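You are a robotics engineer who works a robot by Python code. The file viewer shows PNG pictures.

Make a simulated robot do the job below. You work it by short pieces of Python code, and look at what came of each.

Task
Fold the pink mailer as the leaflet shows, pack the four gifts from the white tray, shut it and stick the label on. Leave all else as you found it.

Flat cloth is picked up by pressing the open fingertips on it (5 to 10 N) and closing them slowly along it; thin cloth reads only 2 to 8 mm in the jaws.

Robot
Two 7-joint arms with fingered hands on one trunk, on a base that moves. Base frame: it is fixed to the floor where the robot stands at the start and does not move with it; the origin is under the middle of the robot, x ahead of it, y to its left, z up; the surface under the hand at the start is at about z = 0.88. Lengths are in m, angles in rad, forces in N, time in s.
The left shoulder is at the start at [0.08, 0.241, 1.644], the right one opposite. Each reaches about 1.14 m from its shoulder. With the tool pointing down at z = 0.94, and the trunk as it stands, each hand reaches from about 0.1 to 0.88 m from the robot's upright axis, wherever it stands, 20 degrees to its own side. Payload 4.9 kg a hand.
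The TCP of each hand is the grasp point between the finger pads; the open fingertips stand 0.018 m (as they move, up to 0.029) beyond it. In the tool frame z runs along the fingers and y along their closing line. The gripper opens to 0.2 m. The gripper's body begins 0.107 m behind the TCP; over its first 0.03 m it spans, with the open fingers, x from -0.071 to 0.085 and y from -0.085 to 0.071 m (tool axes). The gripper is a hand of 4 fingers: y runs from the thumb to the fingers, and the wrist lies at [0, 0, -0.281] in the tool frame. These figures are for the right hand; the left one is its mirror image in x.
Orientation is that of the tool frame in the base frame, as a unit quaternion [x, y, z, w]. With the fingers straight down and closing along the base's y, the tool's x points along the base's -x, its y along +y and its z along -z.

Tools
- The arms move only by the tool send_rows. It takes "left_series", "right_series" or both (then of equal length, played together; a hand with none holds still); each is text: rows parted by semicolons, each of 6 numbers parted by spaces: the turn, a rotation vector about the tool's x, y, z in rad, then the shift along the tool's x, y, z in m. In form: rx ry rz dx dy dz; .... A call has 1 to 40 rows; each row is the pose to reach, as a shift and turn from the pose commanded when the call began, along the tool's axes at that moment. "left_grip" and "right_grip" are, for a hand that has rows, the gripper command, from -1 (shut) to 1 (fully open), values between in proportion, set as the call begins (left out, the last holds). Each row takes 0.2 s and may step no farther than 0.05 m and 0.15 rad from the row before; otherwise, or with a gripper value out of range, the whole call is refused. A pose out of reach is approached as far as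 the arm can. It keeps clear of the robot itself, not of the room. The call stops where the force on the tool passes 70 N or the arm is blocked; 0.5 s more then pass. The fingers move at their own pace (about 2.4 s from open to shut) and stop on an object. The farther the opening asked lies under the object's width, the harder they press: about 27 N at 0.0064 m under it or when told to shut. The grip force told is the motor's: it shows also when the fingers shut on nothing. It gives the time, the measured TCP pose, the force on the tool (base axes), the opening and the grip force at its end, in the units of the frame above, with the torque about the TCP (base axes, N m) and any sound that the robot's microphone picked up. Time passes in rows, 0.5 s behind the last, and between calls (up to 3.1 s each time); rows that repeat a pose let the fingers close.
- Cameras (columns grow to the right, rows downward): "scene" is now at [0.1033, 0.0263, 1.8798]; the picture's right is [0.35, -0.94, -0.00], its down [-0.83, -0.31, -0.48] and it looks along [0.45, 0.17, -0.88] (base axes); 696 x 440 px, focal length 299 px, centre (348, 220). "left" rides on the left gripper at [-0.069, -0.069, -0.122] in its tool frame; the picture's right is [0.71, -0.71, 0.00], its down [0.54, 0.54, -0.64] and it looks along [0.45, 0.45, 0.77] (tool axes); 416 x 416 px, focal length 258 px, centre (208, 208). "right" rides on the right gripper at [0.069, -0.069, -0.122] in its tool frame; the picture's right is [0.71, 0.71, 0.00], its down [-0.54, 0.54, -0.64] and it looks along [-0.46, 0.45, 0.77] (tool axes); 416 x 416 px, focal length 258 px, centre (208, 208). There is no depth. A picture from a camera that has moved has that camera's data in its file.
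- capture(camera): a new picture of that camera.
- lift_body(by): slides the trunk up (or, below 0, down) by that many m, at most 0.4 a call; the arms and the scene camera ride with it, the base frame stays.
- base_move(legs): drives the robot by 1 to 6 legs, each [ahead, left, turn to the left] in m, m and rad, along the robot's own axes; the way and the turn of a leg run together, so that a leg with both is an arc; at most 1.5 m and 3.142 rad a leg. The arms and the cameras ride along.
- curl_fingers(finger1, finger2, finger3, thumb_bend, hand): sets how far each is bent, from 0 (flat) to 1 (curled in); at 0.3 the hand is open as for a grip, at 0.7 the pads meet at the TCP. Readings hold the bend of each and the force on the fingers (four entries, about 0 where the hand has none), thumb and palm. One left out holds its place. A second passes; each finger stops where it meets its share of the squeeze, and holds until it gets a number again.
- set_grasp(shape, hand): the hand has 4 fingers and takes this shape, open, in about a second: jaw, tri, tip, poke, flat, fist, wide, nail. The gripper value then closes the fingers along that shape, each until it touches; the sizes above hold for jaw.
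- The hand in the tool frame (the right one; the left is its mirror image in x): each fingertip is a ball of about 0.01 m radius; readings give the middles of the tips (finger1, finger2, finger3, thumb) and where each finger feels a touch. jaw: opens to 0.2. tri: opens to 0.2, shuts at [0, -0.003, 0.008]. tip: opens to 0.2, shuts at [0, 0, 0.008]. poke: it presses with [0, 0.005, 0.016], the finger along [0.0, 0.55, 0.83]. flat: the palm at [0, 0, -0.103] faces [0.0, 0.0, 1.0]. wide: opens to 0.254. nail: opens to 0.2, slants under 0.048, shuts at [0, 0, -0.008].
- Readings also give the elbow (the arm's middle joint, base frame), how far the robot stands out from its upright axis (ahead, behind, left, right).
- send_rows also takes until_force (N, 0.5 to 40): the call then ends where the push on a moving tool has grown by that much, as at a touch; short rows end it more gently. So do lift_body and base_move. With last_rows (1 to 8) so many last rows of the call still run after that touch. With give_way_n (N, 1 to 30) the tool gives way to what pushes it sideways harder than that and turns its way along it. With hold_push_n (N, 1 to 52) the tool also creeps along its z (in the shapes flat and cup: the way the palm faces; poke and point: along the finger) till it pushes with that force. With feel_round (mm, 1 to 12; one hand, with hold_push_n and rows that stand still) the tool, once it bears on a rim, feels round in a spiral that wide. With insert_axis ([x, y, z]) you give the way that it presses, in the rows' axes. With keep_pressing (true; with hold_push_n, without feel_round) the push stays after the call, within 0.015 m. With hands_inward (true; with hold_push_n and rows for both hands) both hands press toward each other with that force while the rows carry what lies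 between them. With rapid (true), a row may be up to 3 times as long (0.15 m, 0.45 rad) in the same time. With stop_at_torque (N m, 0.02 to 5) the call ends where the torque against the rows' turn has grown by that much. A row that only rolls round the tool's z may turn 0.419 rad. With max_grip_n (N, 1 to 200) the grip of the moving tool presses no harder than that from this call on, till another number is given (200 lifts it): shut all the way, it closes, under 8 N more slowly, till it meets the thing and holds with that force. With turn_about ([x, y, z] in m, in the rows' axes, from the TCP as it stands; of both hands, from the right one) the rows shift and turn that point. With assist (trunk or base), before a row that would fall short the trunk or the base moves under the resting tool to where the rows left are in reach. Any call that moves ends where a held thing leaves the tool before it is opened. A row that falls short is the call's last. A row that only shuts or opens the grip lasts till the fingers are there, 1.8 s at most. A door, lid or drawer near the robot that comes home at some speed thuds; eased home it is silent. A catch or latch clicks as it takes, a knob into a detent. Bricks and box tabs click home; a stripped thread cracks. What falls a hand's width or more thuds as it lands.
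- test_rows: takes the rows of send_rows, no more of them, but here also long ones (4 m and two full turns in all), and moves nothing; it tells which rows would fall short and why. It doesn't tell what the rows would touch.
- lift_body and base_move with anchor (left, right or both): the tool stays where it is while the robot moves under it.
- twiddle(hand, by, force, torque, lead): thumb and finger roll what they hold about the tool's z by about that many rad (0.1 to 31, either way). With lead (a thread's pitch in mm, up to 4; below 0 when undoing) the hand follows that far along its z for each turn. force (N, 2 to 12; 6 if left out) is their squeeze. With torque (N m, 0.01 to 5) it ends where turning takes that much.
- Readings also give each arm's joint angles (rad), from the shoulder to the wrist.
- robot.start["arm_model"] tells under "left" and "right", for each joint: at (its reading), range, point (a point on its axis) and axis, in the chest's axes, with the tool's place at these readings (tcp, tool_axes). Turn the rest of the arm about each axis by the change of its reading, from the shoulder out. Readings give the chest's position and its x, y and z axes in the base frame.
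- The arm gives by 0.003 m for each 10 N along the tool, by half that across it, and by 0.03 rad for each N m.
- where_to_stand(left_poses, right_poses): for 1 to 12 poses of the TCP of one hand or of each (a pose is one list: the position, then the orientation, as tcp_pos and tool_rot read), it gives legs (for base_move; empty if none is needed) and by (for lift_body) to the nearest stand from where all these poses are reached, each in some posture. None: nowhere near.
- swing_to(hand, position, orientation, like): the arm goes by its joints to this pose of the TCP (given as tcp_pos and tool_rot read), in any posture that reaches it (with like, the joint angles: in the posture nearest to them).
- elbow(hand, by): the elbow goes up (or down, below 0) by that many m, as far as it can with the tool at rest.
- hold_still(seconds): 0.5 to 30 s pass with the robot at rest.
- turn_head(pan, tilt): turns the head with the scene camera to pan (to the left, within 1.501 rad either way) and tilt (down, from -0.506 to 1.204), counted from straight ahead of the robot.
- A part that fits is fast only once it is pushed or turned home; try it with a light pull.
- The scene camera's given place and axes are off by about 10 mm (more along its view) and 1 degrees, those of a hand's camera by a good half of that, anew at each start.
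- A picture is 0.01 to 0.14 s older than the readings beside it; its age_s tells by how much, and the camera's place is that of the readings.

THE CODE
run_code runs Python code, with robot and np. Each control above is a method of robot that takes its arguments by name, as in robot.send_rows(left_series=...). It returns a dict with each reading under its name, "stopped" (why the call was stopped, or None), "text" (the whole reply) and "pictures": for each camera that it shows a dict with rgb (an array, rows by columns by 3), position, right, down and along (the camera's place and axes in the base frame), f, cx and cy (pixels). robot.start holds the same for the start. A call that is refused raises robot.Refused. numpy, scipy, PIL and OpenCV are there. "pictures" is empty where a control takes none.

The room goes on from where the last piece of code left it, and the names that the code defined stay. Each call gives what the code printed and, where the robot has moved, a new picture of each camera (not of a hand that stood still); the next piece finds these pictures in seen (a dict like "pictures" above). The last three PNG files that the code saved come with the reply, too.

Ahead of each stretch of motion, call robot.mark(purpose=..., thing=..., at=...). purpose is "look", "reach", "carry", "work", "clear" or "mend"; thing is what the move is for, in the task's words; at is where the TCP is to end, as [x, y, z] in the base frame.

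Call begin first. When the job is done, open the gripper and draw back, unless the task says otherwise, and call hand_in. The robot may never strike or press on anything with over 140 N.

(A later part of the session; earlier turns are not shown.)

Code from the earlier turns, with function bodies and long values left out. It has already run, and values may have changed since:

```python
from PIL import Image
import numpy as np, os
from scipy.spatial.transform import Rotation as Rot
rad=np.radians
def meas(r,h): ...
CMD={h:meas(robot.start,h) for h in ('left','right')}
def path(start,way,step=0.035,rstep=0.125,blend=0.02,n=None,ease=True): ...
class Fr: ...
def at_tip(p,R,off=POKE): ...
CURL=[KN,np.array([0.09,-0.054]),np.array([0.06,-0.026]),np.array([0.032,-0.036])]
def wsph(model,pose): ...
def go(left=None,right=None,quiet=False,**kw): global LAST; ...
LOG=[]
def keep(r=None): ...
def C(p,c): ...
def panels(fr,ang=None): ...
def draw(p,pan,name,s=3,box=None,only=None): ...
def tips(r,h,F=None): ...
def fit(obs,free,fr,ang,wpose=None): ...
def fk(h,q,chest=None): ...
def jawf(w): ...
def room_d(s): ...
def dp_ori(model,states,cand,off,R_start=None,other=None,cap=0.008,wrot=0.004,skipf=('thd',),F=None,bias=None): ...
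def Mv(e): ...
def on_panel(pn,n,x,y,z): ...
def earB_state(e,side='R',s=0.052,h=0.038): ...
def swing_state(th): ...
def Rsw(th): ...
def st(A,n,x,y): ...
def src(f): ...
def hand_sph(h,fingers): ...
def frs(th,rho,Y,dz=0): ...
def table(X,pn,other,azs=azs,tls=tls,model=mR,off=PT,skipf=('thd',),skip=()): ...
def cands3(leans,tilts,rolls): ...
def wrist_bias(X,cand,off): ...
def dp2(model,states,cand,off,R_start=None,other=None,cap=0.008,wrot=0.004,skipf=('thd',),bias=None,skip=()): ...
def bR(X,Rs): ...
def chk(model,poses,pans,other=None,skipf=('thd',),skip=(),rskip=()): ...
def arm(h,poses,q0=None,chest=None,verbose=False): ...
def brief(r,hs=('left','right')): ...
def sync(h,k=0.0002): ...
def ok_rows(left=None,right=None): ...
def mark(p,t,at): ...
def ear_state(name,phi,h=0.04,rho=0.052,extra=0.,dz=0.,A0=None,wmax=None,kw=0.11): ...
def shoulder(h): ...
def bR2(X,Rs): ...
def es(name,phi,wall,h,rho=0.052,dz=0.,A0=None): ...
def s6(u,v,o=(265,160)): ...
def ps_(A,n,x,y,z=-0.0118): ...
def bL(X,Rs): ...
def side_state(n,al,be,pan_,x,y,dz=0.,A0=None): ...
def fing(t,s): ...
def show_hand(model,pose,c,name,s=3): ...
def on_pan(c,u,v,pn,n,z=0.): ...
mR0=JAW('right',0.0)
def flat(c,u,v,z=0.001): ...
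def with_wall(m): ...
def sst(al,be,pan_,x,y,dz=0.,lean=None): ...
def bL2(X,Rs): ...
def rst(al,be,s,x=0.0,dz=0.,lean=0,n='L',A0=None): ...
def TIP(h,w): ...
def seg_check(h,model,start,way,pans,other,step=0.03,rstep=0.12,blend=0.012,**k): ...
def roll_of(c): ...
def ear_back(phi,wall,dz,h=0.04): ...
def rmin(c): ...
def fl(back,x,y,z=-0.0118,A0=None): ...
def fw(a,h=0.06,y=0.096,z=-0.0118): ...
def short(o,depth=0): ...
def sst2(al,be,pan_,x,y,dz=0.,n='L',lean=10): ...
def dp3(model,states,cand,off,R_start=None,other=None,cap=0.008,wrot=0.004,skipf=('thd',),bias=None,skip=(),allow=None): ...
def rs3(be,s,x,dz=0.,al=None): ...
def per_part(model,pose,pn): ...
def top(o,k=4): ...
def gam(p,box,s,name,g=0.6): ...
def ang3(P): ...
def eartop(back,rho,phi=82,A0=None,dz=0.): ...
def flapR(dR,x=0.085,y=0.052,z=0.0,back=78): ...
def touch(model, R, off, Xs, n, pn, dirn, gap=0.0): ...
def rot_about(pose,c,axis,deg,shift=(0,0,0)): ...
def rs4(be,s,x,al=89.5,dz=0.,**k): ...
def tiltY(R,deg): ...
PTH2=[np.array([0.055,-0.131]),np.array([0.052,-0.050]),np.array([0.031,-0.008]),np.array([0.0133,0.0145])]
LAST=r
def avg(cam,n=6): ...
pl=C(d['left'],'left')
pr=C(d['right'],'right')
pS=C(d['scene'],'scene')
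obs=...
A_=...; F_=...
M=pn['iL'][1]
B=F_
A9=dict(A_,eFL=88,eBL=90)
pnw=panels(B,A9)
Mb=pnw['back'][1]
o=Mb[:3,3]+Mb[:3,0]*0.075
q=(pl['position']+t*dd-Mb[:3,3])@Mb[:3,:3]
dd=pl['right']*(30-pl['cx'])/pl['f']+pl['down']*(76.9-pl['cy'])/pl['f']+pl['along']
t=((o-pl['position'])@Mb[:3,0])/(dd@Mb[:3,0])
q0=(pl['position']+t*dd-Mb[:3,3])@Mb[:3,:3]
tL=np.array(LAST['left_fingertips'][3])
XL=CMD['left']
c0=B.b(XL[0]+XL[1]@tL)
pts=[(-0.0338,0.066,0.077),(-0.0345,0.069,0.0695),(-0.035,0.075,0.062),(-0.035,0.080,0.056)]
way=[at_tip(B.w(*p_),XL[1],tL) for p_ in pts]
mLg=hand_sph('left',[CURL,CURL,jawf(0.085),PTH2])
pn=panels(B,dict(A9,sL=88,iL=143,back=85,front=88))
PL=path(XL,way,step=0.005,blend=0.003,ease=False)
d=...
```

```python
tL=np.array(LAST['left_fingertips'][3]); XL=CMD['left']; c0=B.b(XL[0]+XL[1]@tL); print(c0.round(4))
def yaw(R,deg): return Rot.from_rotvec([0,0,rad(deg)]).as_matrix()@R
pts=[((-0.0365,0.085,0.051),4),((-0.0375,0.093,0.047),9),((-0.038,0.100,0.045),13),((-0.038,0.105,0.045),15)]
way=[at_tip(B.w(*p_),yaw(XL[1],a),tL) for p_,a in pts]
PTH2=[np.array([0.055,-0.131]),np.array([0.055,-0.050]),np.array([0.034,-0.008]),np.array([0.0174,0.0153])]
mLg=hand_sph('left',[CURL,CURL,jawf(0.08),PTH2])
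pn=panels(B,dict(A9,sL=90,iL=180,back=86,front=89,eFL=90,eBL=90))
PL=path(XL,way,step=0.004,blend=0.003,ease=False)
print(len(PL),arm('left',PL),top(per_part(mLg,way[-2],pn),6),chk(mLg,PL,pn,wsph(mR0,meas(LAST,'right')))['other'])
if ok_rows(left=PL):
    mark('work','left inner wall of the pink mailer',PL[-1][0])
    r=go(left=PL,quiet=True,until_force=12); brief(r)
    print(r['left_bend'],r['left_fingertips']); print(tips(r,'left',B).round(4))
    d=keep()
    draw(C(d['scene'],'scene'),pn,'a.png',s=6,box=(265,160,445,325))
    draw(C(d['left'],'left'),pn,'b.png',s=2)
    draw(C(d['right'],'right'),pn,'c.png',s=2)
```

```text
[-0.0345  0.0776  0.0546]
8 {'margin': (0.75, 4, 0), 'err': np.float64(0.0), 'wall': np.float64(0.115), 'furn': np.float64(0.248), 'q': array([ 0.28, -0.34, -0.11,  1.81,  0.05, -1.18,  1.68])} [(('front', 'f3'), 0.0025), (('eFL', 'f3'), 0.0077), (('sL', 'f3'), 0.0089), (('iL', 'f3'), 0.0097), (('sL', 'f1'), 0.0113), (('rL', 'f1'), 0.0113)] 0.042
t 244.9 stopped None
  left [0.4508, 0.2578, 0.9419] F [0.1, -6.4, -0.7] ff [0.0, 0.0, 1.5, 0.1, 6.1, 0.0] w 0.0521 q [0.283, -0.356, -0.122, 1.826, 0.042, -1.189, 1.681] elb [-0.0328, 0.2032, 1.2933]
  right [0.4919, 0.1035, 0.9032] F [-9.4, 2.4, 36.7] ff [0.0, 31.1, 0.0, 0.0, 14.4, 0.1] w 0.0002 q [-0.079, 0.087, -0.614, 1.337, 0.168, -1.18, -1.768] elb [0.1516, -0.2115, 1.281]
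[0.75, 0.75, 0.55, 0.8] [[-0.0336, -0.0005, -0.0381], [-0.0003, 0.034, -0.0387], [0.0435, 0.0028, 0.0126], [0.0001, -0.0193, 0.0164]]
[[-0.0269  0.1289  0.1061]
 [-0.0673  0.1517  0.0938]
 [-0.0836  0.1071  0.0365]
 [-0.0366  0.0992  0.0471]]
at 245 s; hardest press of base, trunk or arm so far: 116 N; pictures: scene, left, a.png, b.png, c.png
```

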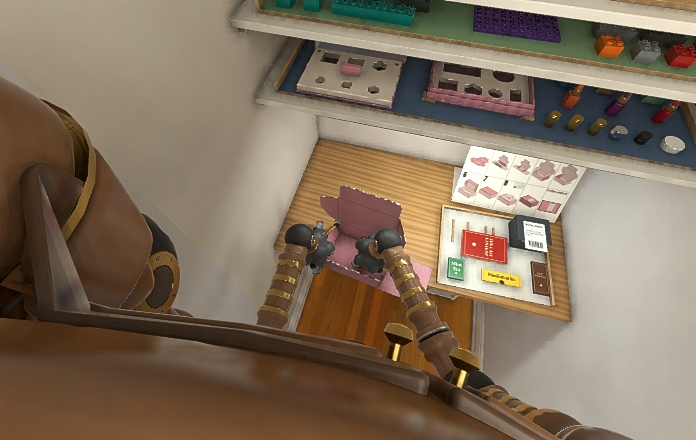

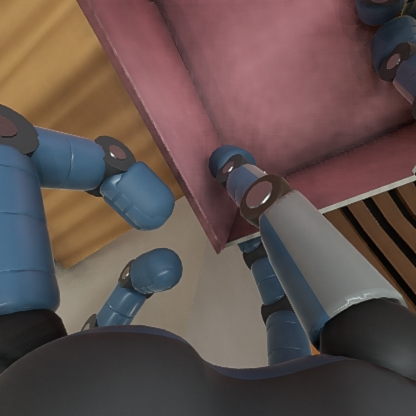

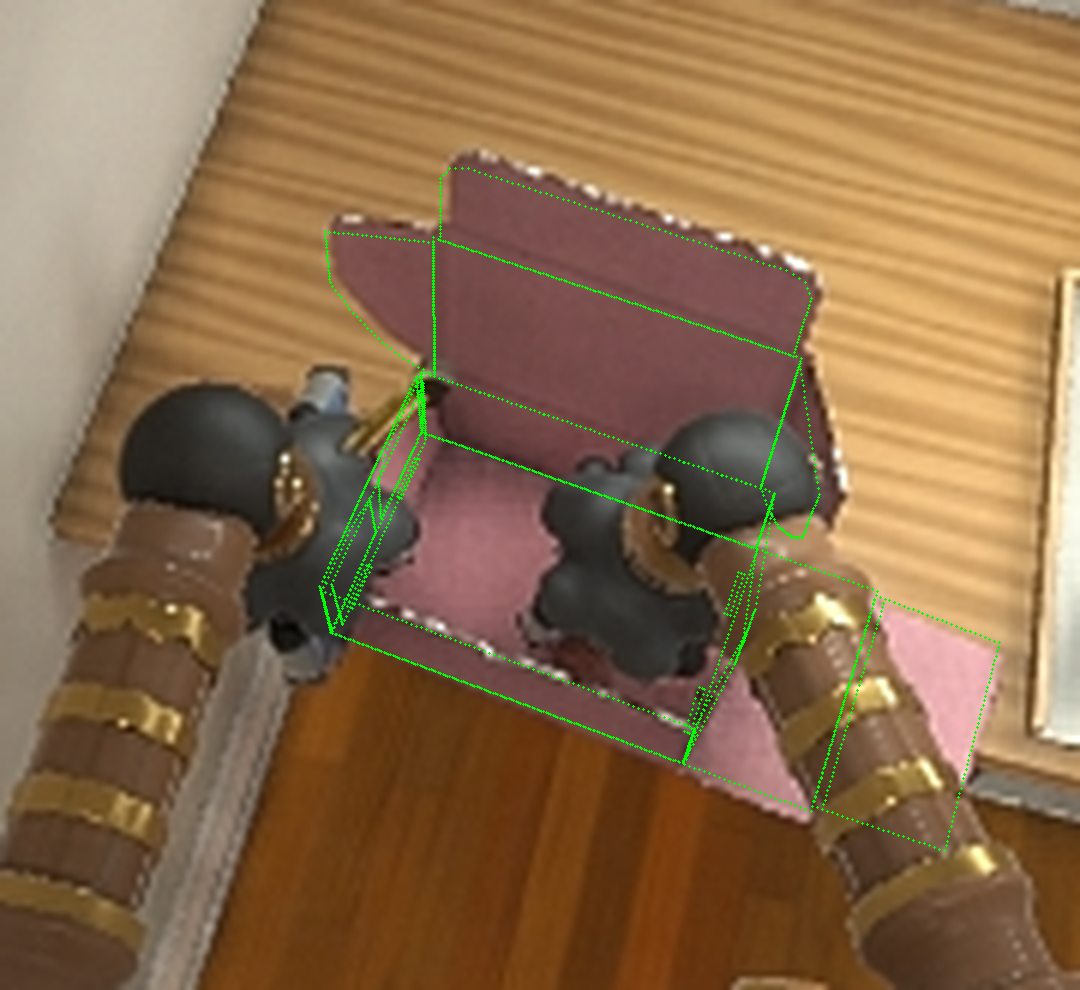

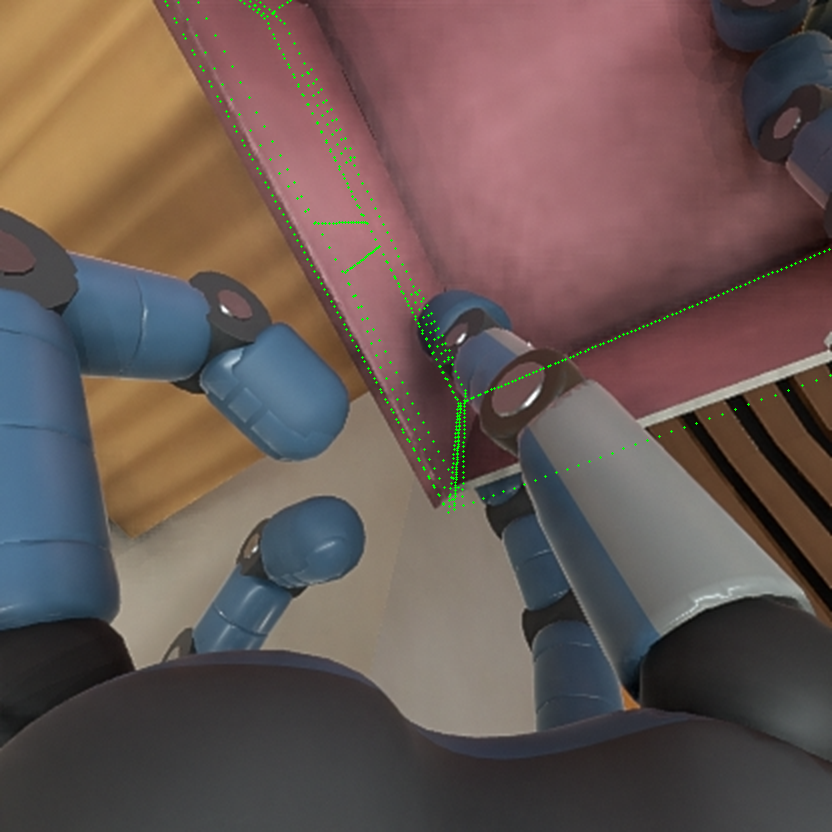

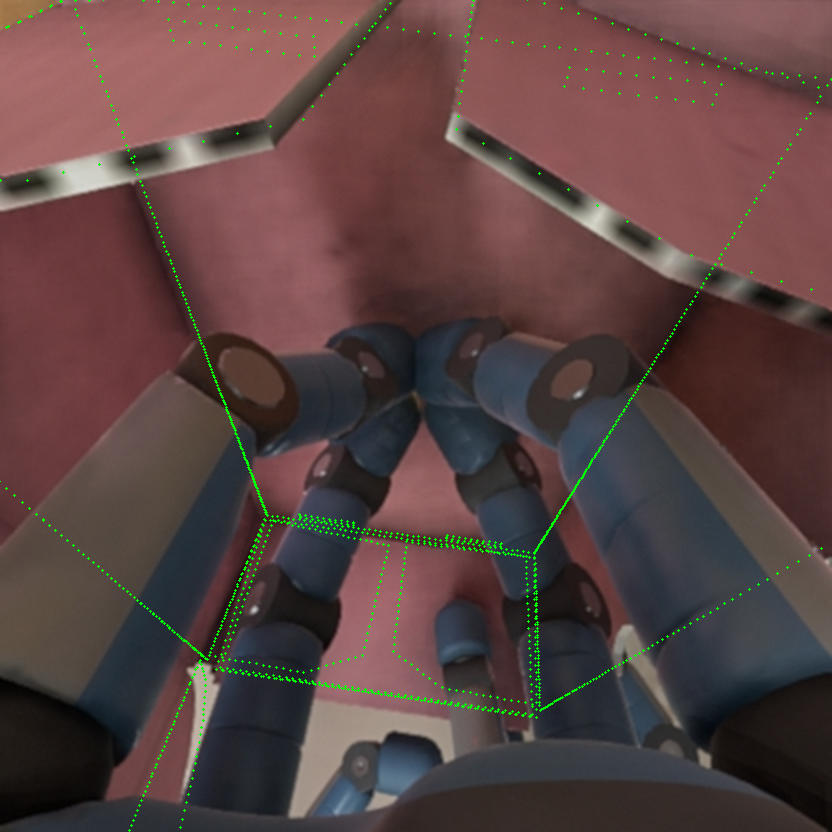

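```python
XL=CMD['left']
PL=path(XL,[(XL[0]+B.R@np.array([-0.001,0.004,-0.005]),XL[1]),(XL[0]+B.R@np.array([-0.001,0.012,-0.007]),XL[1])],step=0.003,blend=0.002,ease=False)
if ok_rows(left=PL):
    mark('work','left inner wall of the pink mailer',PL[-1][0])
    r=go(left=PL,quiet=True,until_force=12); brief(r)
    print([l for l in r['text'].split('\n') if not l.startswith(('left_','right_'))])
    print(r['left_bend'],r['left_fingertips']); print(tips(r,'left',B).round(4))
    d=keep()
    draw(C(d['left'],'left'),pn,'b.png',s=2)
    gam(d['left'],(60,0,290,280),4,'a.png',0.6)
    gam(d['right'],(80,235,330,385),4,'c.png',0.5)
```

```text
t 246.4 stopped None
  left [0.4488, 0.2676, 0.938] F [-2.8, -13.3, 6.6] ff [0.1, 0.0, 1.6, 0.0, 12.4, 0.0] w 0.0541 q [0.288, -0.354, -0.099, 1.813, 0.068, -1.18, 1.644] elb [-0.0311, 0.2043, 1.2925]
  right [0.4919, 0.1035, 0.9033] F [-8.2, 3.5, 36.5] ff [0.0, 30.6, 0.0, 0.1, 14.4, 0.1] w 0.0002 q [-0.079, 0.089, -0.616, 1.335, 0.169, -1.176, -1.77] elb [0.1516, -0.2115, 1.281]
['time: 246.4', "left joints allow a turn about the tool's z of: [6.109, 0.0]", 'trunk travel left (down, up): [-0.742, 0.098]', 'robot x, y, heading: [0.0013, -0.0001, -0.001]', 'stands out: [0.552, 0.3, 0.376, 0.327]', 'chest position: [-0.0024, -0.0025, 1.7241]', 'chest axes: [[1.0, -0.0002, 0.0015], [0.0002, 1.0, 0.0009], [-0.0015, -0.0009, 1.0]]', 'head pan, tilt: [0.354, 1.073]', 'hardest press of base, trunk or arm so far: 116 N', 'stops so far: 2, the hardest at 78 N']
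[0.75, 0.75, 0.56, 0.78] [[-0.0336, -0.0005, -0.0381], [-0.0003, 0.034, -0.0387], [0.0421, 0.0029, 0.014], [0.0, -0.023, 0.0168]]
[[-0.0292  0.1389  0.1022]
 [-0.0695  0.1617  0.0896]
 [-0.084   0.1173  0.0316]
 [-0.0374  0.1054  0.0434]]
at 246 s; hardest press of base, trunk or arm so far: 116 N; pictures: scene, left, b.png, a.png, c.png
```

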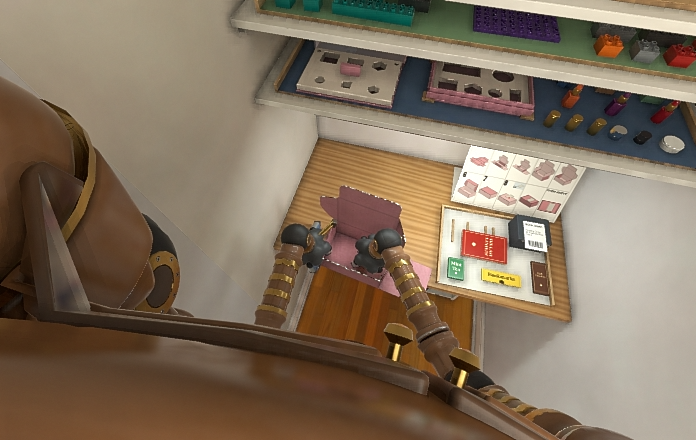

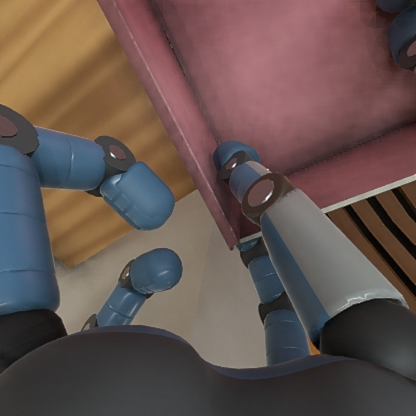

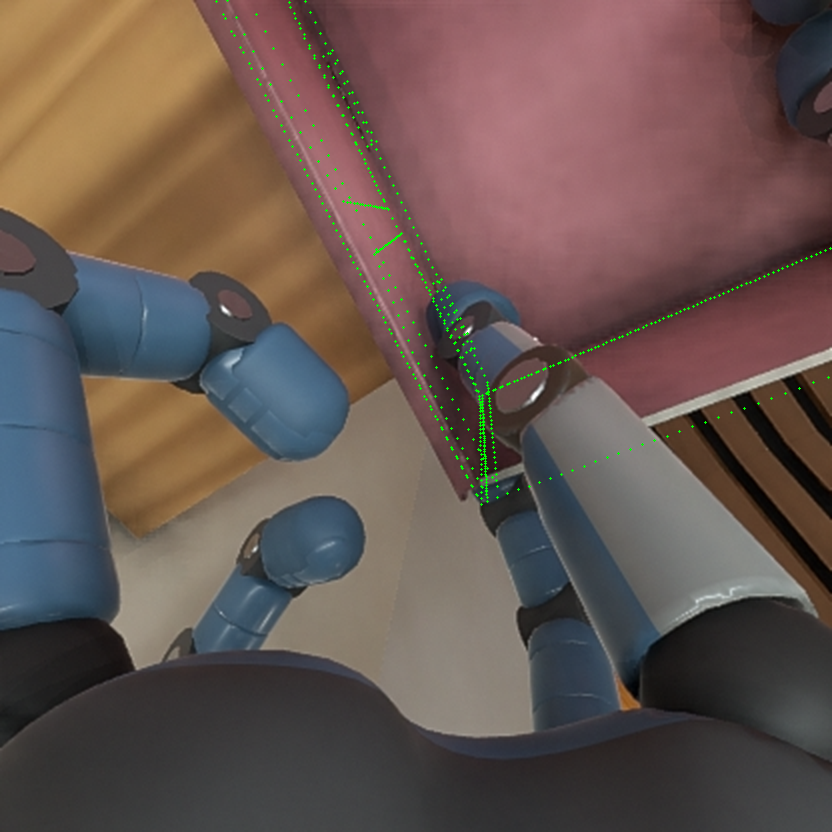

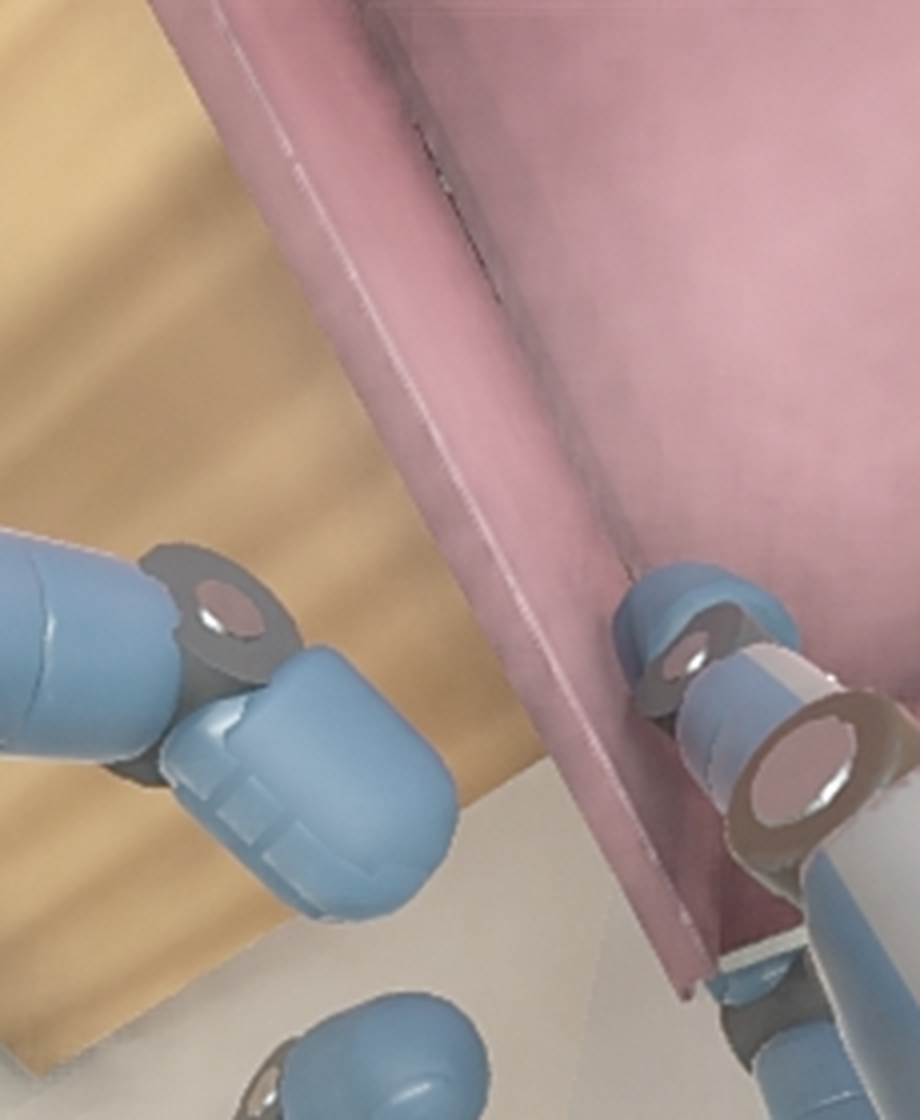

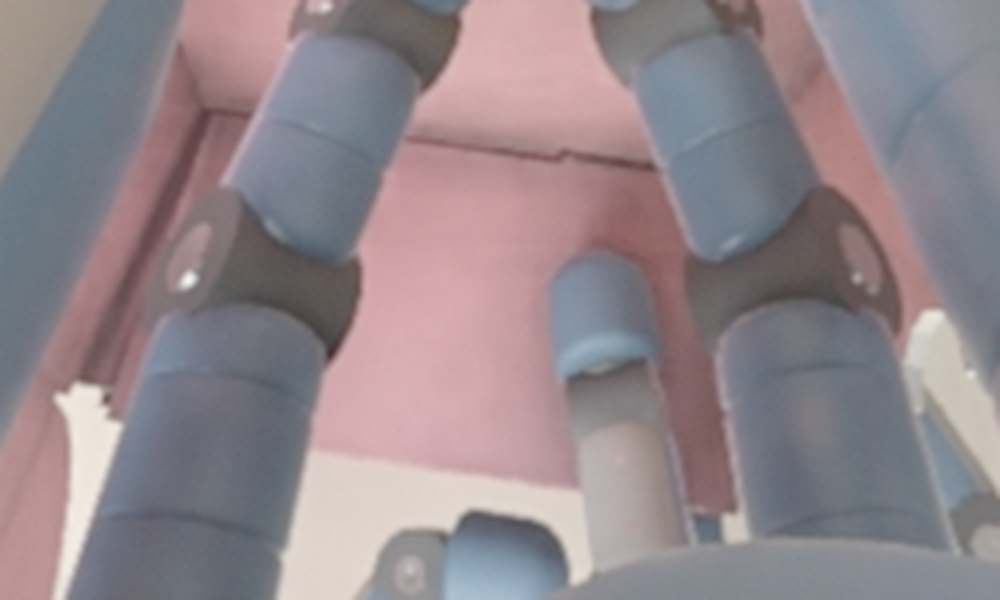

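```python
tL=np.array(LAST['left_fingertips'][3]); Lm=meas(LAST,'left'); cT=Lm[0]+Lm[1]@tL; XL=CMD['left']
print('cmd-meas',B.R.T@(XL[0]-Lm[0]))
PTH2=[np.array([0.055,-0.131]),np.array([0.058,-0.050]),np.array([0.038,-0.008]),np.array([0.023,0.0168])]
mLg=hand_sph('left',[CURL,CURL,jawf(0.065),PTH2])
Bs=Fr(B.w(0,0.004,0),B.deg); pn=panels(Bs,dict(A9,sL=89,iL=181,back=84,front=91,eFL=90,eBL=90))
oR=wsph(mR0,meas(LAST,'right'))
def turn(pose,ax,ay,az_=0):
    Rm=(Rot.from_rotvec(B.R[:,0]*rad(ax))*Rot.from_rotvec(B.R[:,1]*rad(ay))*Rot.from_rotvec([0,0,rad(az_)])).as_matrix()
    return (cT+Rm@(pose[0]-cT),Rm@pose[1])
for az_ in (0,-10,-20):
  for ay in (6,12,18):
    for ax in (8,12,16,20):
        p_=turn(Lm,ax,ay,az_); f=[B.b(p_[0]+p_[1]@np.array(t))-B.b(cT) for t in LAST['left_fingertips'][:3]]
        if abs(f[0][1]-0.0135)<0.003:
            p2=(p_[0]-[0,0,0.02],p_[1])
            print(az_,ay,ax,f[0].round(4),f[1].round(3),f[2].round(3),chk(mLg,[p_,p2],pn,oR,skipf=('thd','f1d','f3d')))
```

```text
cmd-meas [ 0.00062366  0.00622764 -0.00603945]
0 6 16 [0.0144 0.0164 0.0646] [-0.027  0.041  0.063] [-0.048  0.013 -0.003] {'pan': (-0.0038, 'sL', 'f1m', 1), 'room': {'table': (0.014, 'thd', 1)}, 'other': 0.027}
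0 6 20 [0.0144 0.0118 0.0656] [-0.027  0.036  0.066] [-0.048  0.014 -0.002] {'pan': (-0.0064, 'rL', 'f1m', 1), 'room': {'table': (0.014, 'thd', 1)}, 'other': 0.018}
0 12 20 [0.0203 0.0125 0.0639] [-0.022  0.035  0.068] [-0.048  0.012  0.002] {'pan': (-0.007, 'rL', 'f1m', 1), 'room': {'table': (0.014, 'thd', 1)}, 'other': 0.012}
0 18 20 [0.026  0.0133 0.0616] [-0.016  0.035  0.07 ] [-0.048  0.01   0.007] {'pan': (-0.0052, 'sL', 'f1m', 1), 'room': {'table': (0.014, 'thd', 1)}, 'other': 0.012}
-10 6 16 [0.02   0.0147 0.0635] [-0.017  0.045  0.063] [-0.045  0.021 -0.001] {'pan': (-0.0107, 'sL', 'f1m', 1), 'room': {'table': (0.014, 'thd', 1)}, 'other': 0.024}
-10 12 16 [0.0259 0.0153 0.0612] [-0.012  0.045  0.065] [-0.045  0.02   0.003] {'pan': (-0.0092, 'sL', 'f1m', 1), 'room': {'table': (0.014, 'thd', 1)}, 'other': 0.03}
-10 12 20 [0.0259 0.011  0.0621] [-0.012  0.04   0.068] [-0.045  0.02   0.004] {'pan': (-0.013, 'sL', 'f1m', 1), 'room': {'table': (0.014, 'thd', 1)}, 'other': 0.02}
-10 18 16 [0.0314 0.0162 0.0583] [-0.006  0.045  0.065] [-0.045  0.018  0.008] {'pan': (-0.0081, 'sL', 'f1m', 1), 'room': {'table': (0.014, 'thd', 1)}, 'other': 0.029}
-10 18 20 [0.0314 0.0121 0.0593] [-0.006  0.04   0.068] [-0.045  0.018  0.009] {'pan': (-0.0118, 'rL', 'f1m', 1), 'room': {'table': (0.014, 'thd', 1)}, 'other': 0.019}
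-20 6 12 [0.0253 0.0163 0.0612] [-0.006  0.053  0.059] [-0.041  0.028 -0.002] {'pan': (-0.0116, 'sL', 'f1m', 1), 'room': {'table': (0.014, 'thd', 1)}, 'other': 0.028}
-20 6 16 [0.0253 0.012  0.0622] [-0.006  0.048  0.063] [-0.041  0.028  0.   ] {'pan': (-0.0122, 'iL', 'f1m', 1), 'room': {'table': (0.014, 'thd', 1)}, 'other': 0.017}
-20 12 16 [0.031  0.0129 0.0593] [-0.001  0.048  0.063] [-0.041  0.027  0.004] {'pan': (-0.0111, 'eBL', 'f1m', 1), 'room': {'table': (0.014, 'thd', 1)}, 'other': 0.024}
-20 18 16 [0.0365 0.0138 0.0559] [0.004 0.048 0.063] [-0.041  0.026  0.008] {'pan': (-0.0125, 'eBL', 'f1m', 1), 'room': {'table': (0.014, 'thd', 1)}, 'other': 0.031}
at 246 s; hardest press of base, trunk or arm so far: 116 N; pictures: none, as the robot has not moved
```

```python
JT=np.array([-0.06,0,-0.026])
print('now',(B.b(Lm[0]+Lm[1]@JT)-B.b(cT)).round(4),B.b(cT).round(4))
for az_ in (-5,-8,-12):
  for ay in (0,4,8):
    ax=min(np.arange(10,32,0.5),key=lambda a:abs((lambda p_:(B.b(p_[0]+p_[1]@JT)-B.b(cT))[1])(turn(Lm,a,ay,az_))-0.0145))
    p_=turn(Lm,ax,ay,az_); p2=(p_[0]-[0,0,0.018],p_[1])
    print(az_,ay,ax,B.b(p_[0]+p_[1]@JT).round(4),B.b(p_[0]+p_[1]@np.array(LAST['left_fingertips'][2])).round(4),chk(mLg,[p_,p2],pn,oR,skipf=('thd','f1d','f1m','f3d')))
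```

```text
now [0.0358 0.0416 0.0543] [-0.0374  0.1054  0.0434]
-5 0 22.5 [0.0018 0.12   0.1083] [-0.0828  0.1247  0.0386] {'pan': (0.0079, 'rL', 'f2d', 1), 'room': {'table': (0.016, 'thd', 1)}, 'other': 0.006}
-5 4 23.5 [0.0055 0.12   0.1059] [-0.0835  0.1235  0.0419] {'pan': (0.0073, 'rL', 'f2d', 1), 'room': {'table': (0.016, 'thd', 1)}, 'other': 0.007}
-5 8 25.0 [0.009  0.1197 0.1034] [-0.084   0.1222  0.0453] {'pan': (0.0067, 'rL', 'f2d', 1), 'room': {'table': (0.016, 'thd', 1)}, 'other': 0.007}
-8 0 21.0 [0.0038 0.1197 0.1071] [-0.0819  0.1267  0.039 ] {'pan': (0.0082, 'front', 'thp', 1), 'room': {'table': (0.016, 'thd', 1)}, 'other': 0.008}
-8 4 22.0 [0.0075 0.1197 0.1046] [-0.0826  0.1256  0.0422] {'pan': (0.0096, 'rL', 'f2d', 1), 'room': {'table': (0.016, 'thd', 1)}, 'other': 0.009}
-8 8 23.0 [0.0109 0.1199 0.1018] [-0.0831  0.1244  0.0455] {'pan': (0.009, 'sL', 'f2d', 1), 'room': {'table': (0.016, 'thd', 1)}, 'other': 0.012}
-12 0 18.5 [0.0062 0.1197 0.1055] [-0.0805  0.1294  0.039 ] {'pan': (0.0065, 'front', 'thp', 1), 'room': {'table': (0.016, 'thd', 1)}, 'other': 0.013}
-12 4 19.5 [0.0099 0.1197 0.1027] [-0.0812  0.1285  0.0423] {'pan': (0.0113, 'front', 'thp', 1), 'room': {'table': (0.016, 'thd', 1)}, 'other': 0.012}
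-12 8 20.5 [0.0133 0.1198 0.0998] [-0.0817  0.1274  0.0456] {'pan': (0.0122, 'rL', 'f2d', 1), 'room': {'table': (0.016, 'thd', 1)}, 'other': 0.015}
at 246 s; hardest press of base, trunk or arm so far: 116 N; pictures: none, as the robot has not moved
```

```python
off=XL[0]-Lm[0]
Pt=turn(Lm,23,8,-8); Pt=(Pt[0]+off+B.R@np.array([0,0,0.002]),Pt[1])
PL=path(XL,[Pt],rstep=0.09,step=0.01)
a_=arm('left',PL); print(len(PL),a_)
if a_['margin'][0]>0.3 and ok_rows(left=PL):
    mark('work','left inner wall of the pink mailer',Pt[0]-[0,0,0.016])
    r=go(left=PL,quiet=True); brief(r)
    if not r['stopped']:
        CMD['left']=PL[-1]
        print(tips(r,'left',B).round(4))
        PL2=path(Pt,[(Pt[0]-[0,0,0.022],Pt[1])],step=0.004,ease=False)
        r=go(left=PL2,quiet=True,until_force=28); brief(r)
        if not r['stopped']: CMD['left']=PL2[-1]
        print([l for l in r['text'].split('\n') if not l.startswith(('left_','right_'))][7:])
        print(r['left_bend'],r['left_fingertips']); print(tips(r,'left',B).round(4))
    d=keep()
    draw(C(d['left'],'left'),pn,'b.png',s=2)
    gam(d['right'],(80,235,330,385),4,'c.png',0.5)
```

```text
6 {'margin': (0.64, 6, 5), 'err': np.float64(0.0), 'wall': np.float64(0.113), 'furn': np.float64(0.236), 'q': array([ 0.18, -0.25, -0.26,  1.73, -0.4 , -1.36,  1.82])}
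t 248.1 stopped None
  left [0.4532, 0.2636, 0.9448] F [-1.3, -10.7, 0.5] ff [0.0, 0.0, 0.8, 0.0, 10.7, 0.0] w 0.0547 q [0.188, -0.267, -0.278, 1.747, -0.405, -1.36, 1.82] elb [0.0028, 0.2145, 1.2798]
  right [0.4923, 0.1037, 0.9032] F [-9.0, 3.6, 37.5] ff [0.0, 30.3, 0.0, 0.0, 14.9, 0.1] w 0.0002 q [-0.079, 0.087, -0.616, 1.337, 0.168, -1.178, -1.768] elb [0.1516, -0.2115, 1.281]
[[-0.0175  0.115   0.1057]
 [-0.0554  0.1441  0.1096]
 [-0.0817  0.1314  0.0478]
 [-0.0376  0.1061  0.0402]]
!! short left [ 0.0024 -0.0068  0.0108]
t 249.7 stopped None
  left [0.457, 0.2609, 0.932] F [-3.4, -13.9, 19.4] ff [8.9, 0.1, 2.5, 0.1, 15.1, 0.1] w 0.0541 q [0.188, -0.264, -0.278, 1.707, -0.408, -1.314, 1.838] elb [0.0071, 0.2169, 1.283]
  right [0.4922, 0.1036, 0.9032] F [-6.9, 3.8, 37.2] ff [0.0, 29.6, 0.0, 0.0, 14.7, 0.1] w 0.0002 q [-0.08, 0.089, -0.616, 1.333, 0.169, -1.173, -1.77] elb [0.1516, -0.2115, 1.281]
['head pan, tilt: [0.354, 1.073]', 'hardest press of base, trunk or arm so far: 116 N', 'stops so far: 2, the hardest at 78 N']
[0.75, 0.75, 0.58, 0.79] [[-0.0343, 0.0008, -0.0381], [-0.0003, 0.034, -0.0387], [0.0388, 0.0106, 0.0128], [-0.0006, -0.0212, 0.0158]]
[[-0.0138  0.1135  0.0938]
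 [-0.0521  0.1416  0.0966]
 [-0.0777  0.1316  0.0336]
 [-0.034   0.1061  0.03  ]]
at 250 s; hardest press of base, trunk or arm so far: 116 N; pictures: scene, left, b.png, c.png
```

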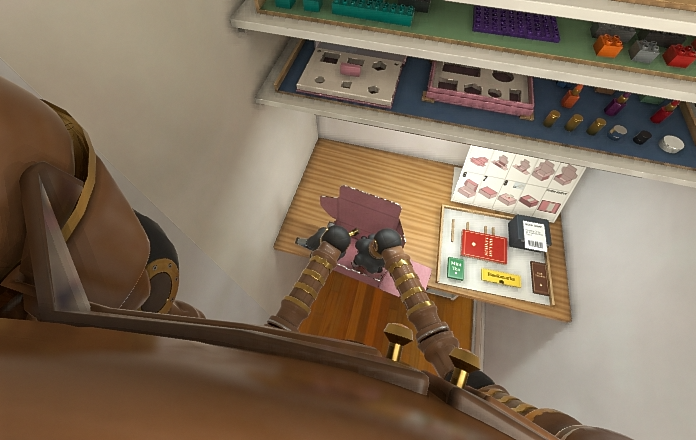

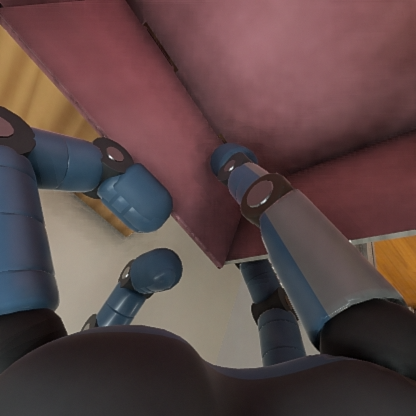

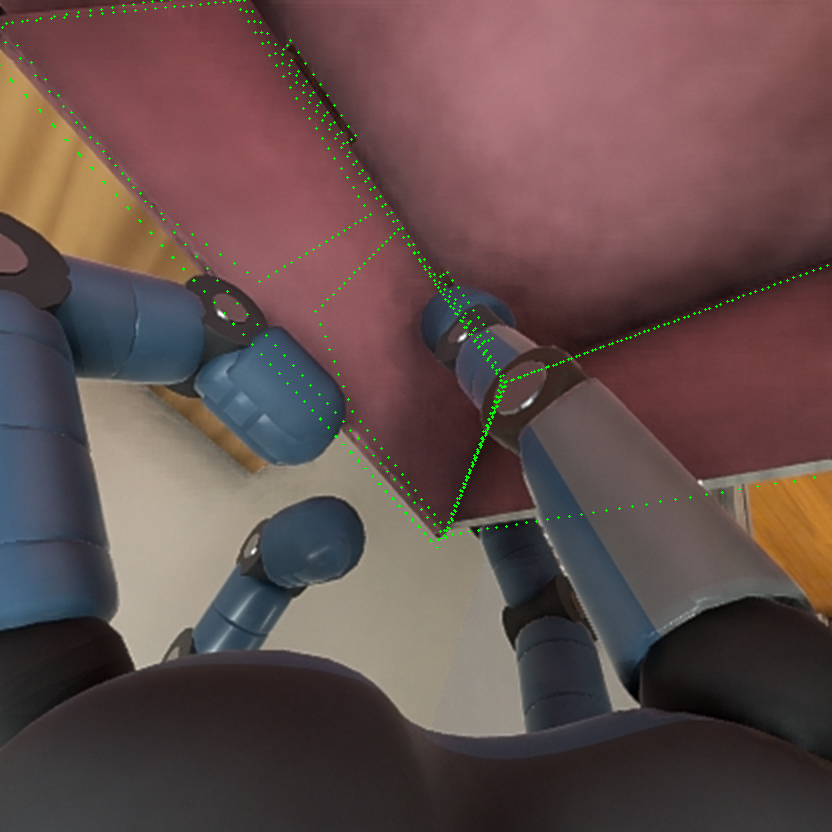

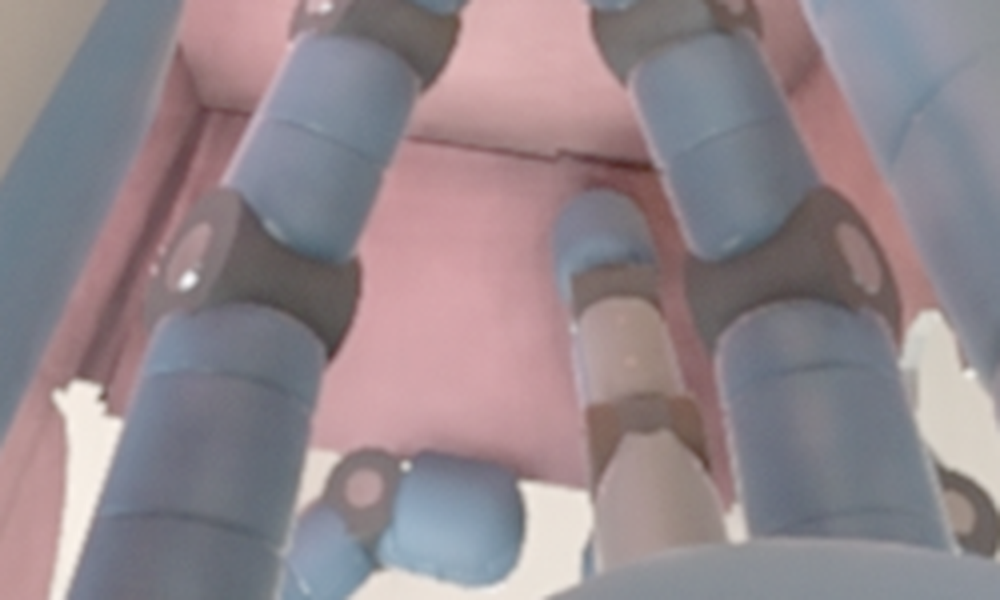

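```python
d=LOG[-1]
gam(d['left'],(110,0,210,100),10,'a.png',0.5)
gam(d['left'],(195,225,265,285),14,'b.png',0.5)
gam(d['right'],(170,255,260,290),12,'c.png',0.5)
print(LAST['text'][-600:])
```

```text
[-, [0.0093, 0.0131, 0.0193], -, [0.0042, -0.0089, 0.0141]]
right_joint angles: [-0.08, 0.089, -0.616, 1.333, 0.169, -1.173, -1.77]
right_elbow: [0.1516, -0.2115, 1.281]
left joints allow a turn about the tool's z of: [5.061, -1.222]
trunk travel left (down, up): [-0.742, 0.098]
robot x, y, heading: [0.0013, 0.0, -0.001]
stands out: [0.554, 0.3, 0.348, 0.327]
chest position: [-0.003, -0.0025, 1.7239]
chest axes: [[1.0, 0.0, 0.0019], [0.0, 1.0, 0.0013], [-0.0019, -0.0013, 1.0]]
head pan, tilt: [0.354, 1.073]
hardest press of base, trunk or arm so far: 116 N
stops so far: 2, the hardest at 78 N
at 250 s; hardest press of base, trunk or arm so far: 116 N; pictures: a.png, b.png, c.png
```

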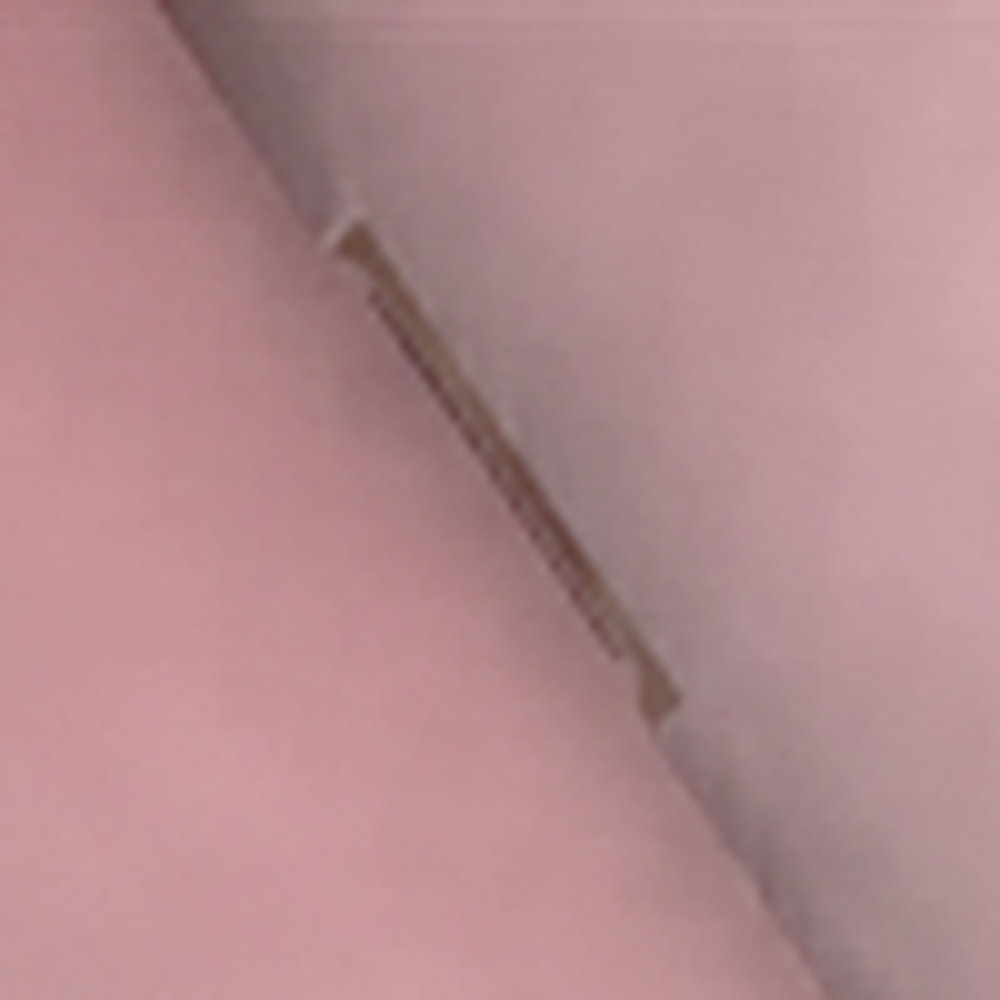

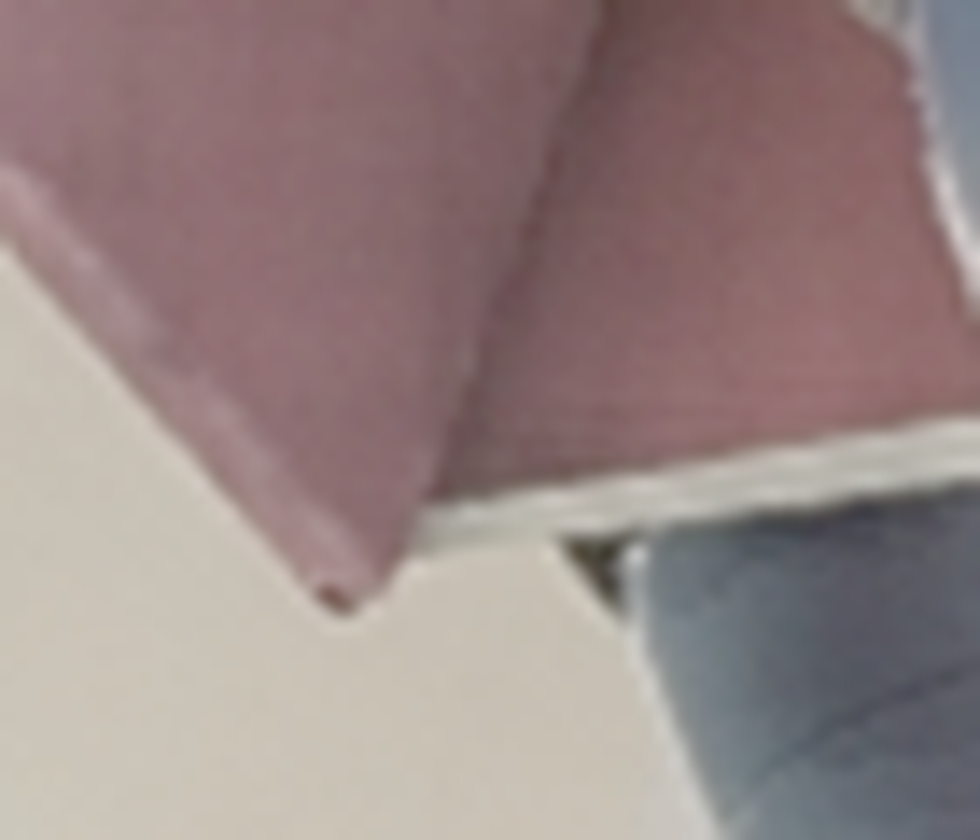

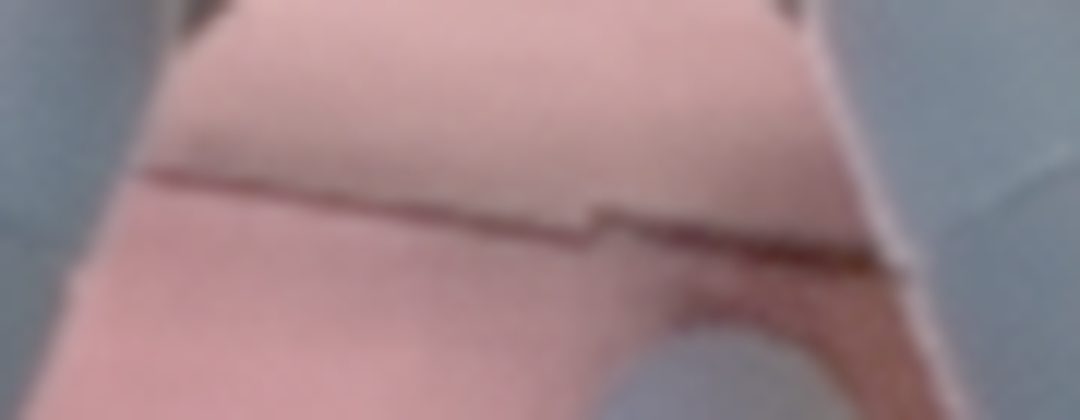

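```python
XL=CMD['left']
PL=path(XL,[(XL[0]+B.R@np.array([0,-0.001,-0.012]),XL[1])],step=0.003,ease=False)
mark('work','left inner wall of the pink mailer',meas(LAST,'left')[0]-[0,0,0.003])
r=go(left=PL,quiet=True); brief(r)
if not r['stopped']: CMD['left']=PL[-1]
def extra(r): print([l for l in r['text'].split('\n') if not l.startswith(('left','right','time','trunk','robot x','stands','chest','head','hardest','stops'))])
extra(r); print(r['left_touch']); print(tips(r,'left',B).round(4))
d=keep()
gam(d['left'],(110,0,210,100),10,'a.png',0.5)
gam(d['right'],(80,235,330,385),4,'c.png',0.5)
```

```text
!! short left [ 0.002  -0.0066  0.017 ]
t 251.1 stopped None
  left [0.4566, 0.2601, 0.9262] F [-5.4, -10.9, 33.5] ff [22.0, 0.0, 3.7, 0.0, 14.5, 0.0] w 0.0567 q [0.188, -0.271, -0.278, 1.695, -0.417, -1.272, 1.855] elb [0.0046, 0.217, 1.2803]
  right [0.4919, 0.1034, 0.9033] F [-5.8, 5.1, 34.3] ff [0.0, 27.8, 0.0, 0.0, 14.7, 0.1] w 0.0003 q [-0.08, 0.089, -0.616, 1.332, 0.168, -1.171, -1.77] elb [0.1516, -0.2115, 1.281]
[]
[[-0.0578, -0.002, -0.0263], None, [0.0377, 0.004, 0.0088], [0.0002, -0.0139, 0.0176]]
[[-0.0149  0.1142  0.0928]
 [-0.0537  0.1407  0.0905]
 [-0.077   0.131   0.0266]
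 [-0.0344  0.1064  0.0238]]
at 251 s; hardest press of base, trunk or arm so far: 116 N; pictures: scene, left, a.png, c.png
```

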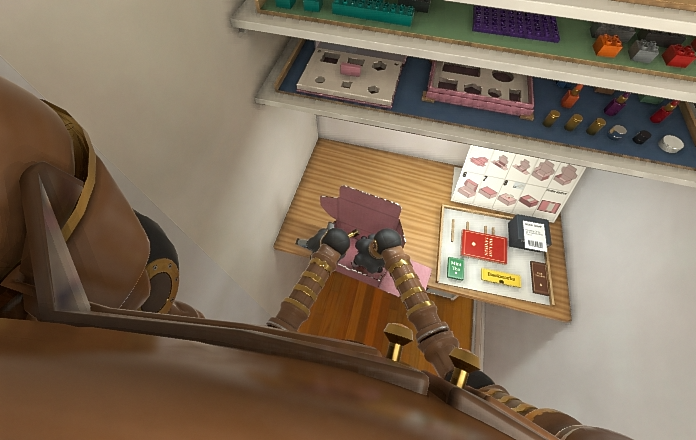

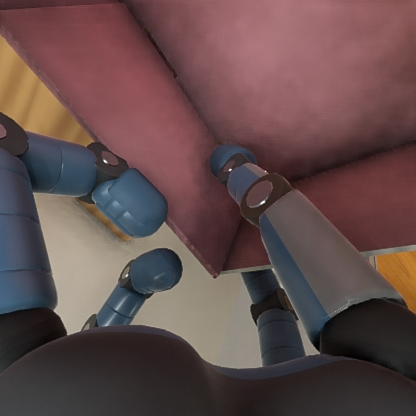

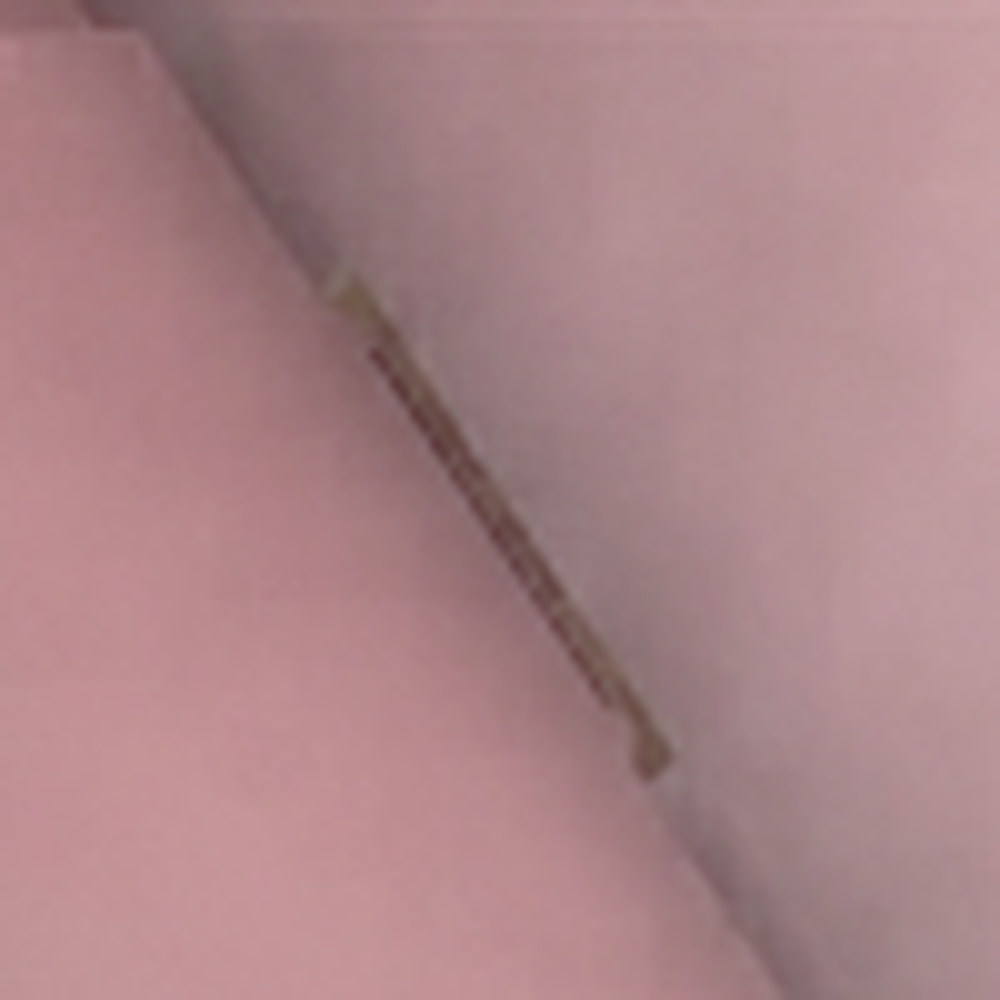

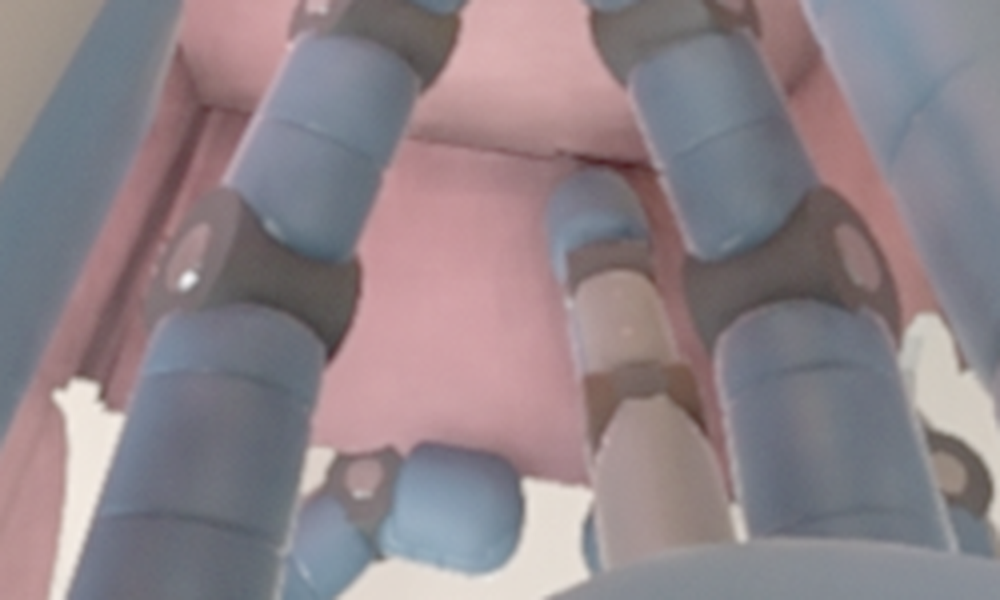

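```python
XL=CMD['left']
PL=path(XL,[(XL[0]+B.R@np.array([0,-0.001,-0.011]),XL[1])],step=0.003,ease=False)
r=go(left=PL,quiet=True); brief(r)
if not r['stopped']: CMD['left']=PL[-1]
extra(r); print(r['left_touch']); print(tips(r,'left',B).round(4))
d=keep()
gam(d['left'],(110,0,210,100),10,'a.png',0.5)
ims=[np.array(Image.fromarray(LOG[i]['right']['rgb']).crop((60,20,280,120)).resize((880,400),Image.LANCZOS)) for i in (-3,-2,-1)]
Image.fromarray(np.vstack(ims)).save('b.png')
gam(d['right'],(80,235,330,385),4,'c.png',0.5)
```

```text
!! short left [ 0.004  -0.0059  0.0246]
t 252.2 stopped None
  left [0.4586, 0.2598, 0.9228] F [-7.6, -10.0, 47.9] ff [36.5, 0.1, 4.5, 0.1, 13.3, 0.0] w 0.0585 q [0.187, -0.274, -0.278, 1.681, -0.429, -1.236, 1.871] elb [0.0, 0.2171, 1.2847]
  right [0.4915, 0.1032, 0.9046] F [-4.3, 4.5, 34.1] ff [0.1, 26.2, 0.0, 0.0, 14.7, 0.1] w 0.0003 q [-0.08, 0.091, -0.616, 1.33, 0.168, -1.168, -1.77] elb [0.1514, -0.2098, 1.2825]
[]
[[-0.0581, 0.0011, -0.0278], None, [0.039, 0.0044, 0.008], [-0.0008, -0.0124, 0.0178]]
[[-0.0146  0.1135  0.0926]
 [-0.0527  0.1402  0.0869]
 [-0.0748  0.1327  0.0231]
 [-0.032   0.1062  0.0205]]
at 252 s; hardest press of base, trunk or arm so far: 116 N; pictures: scene, left, a.png, b.png, c.png
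```

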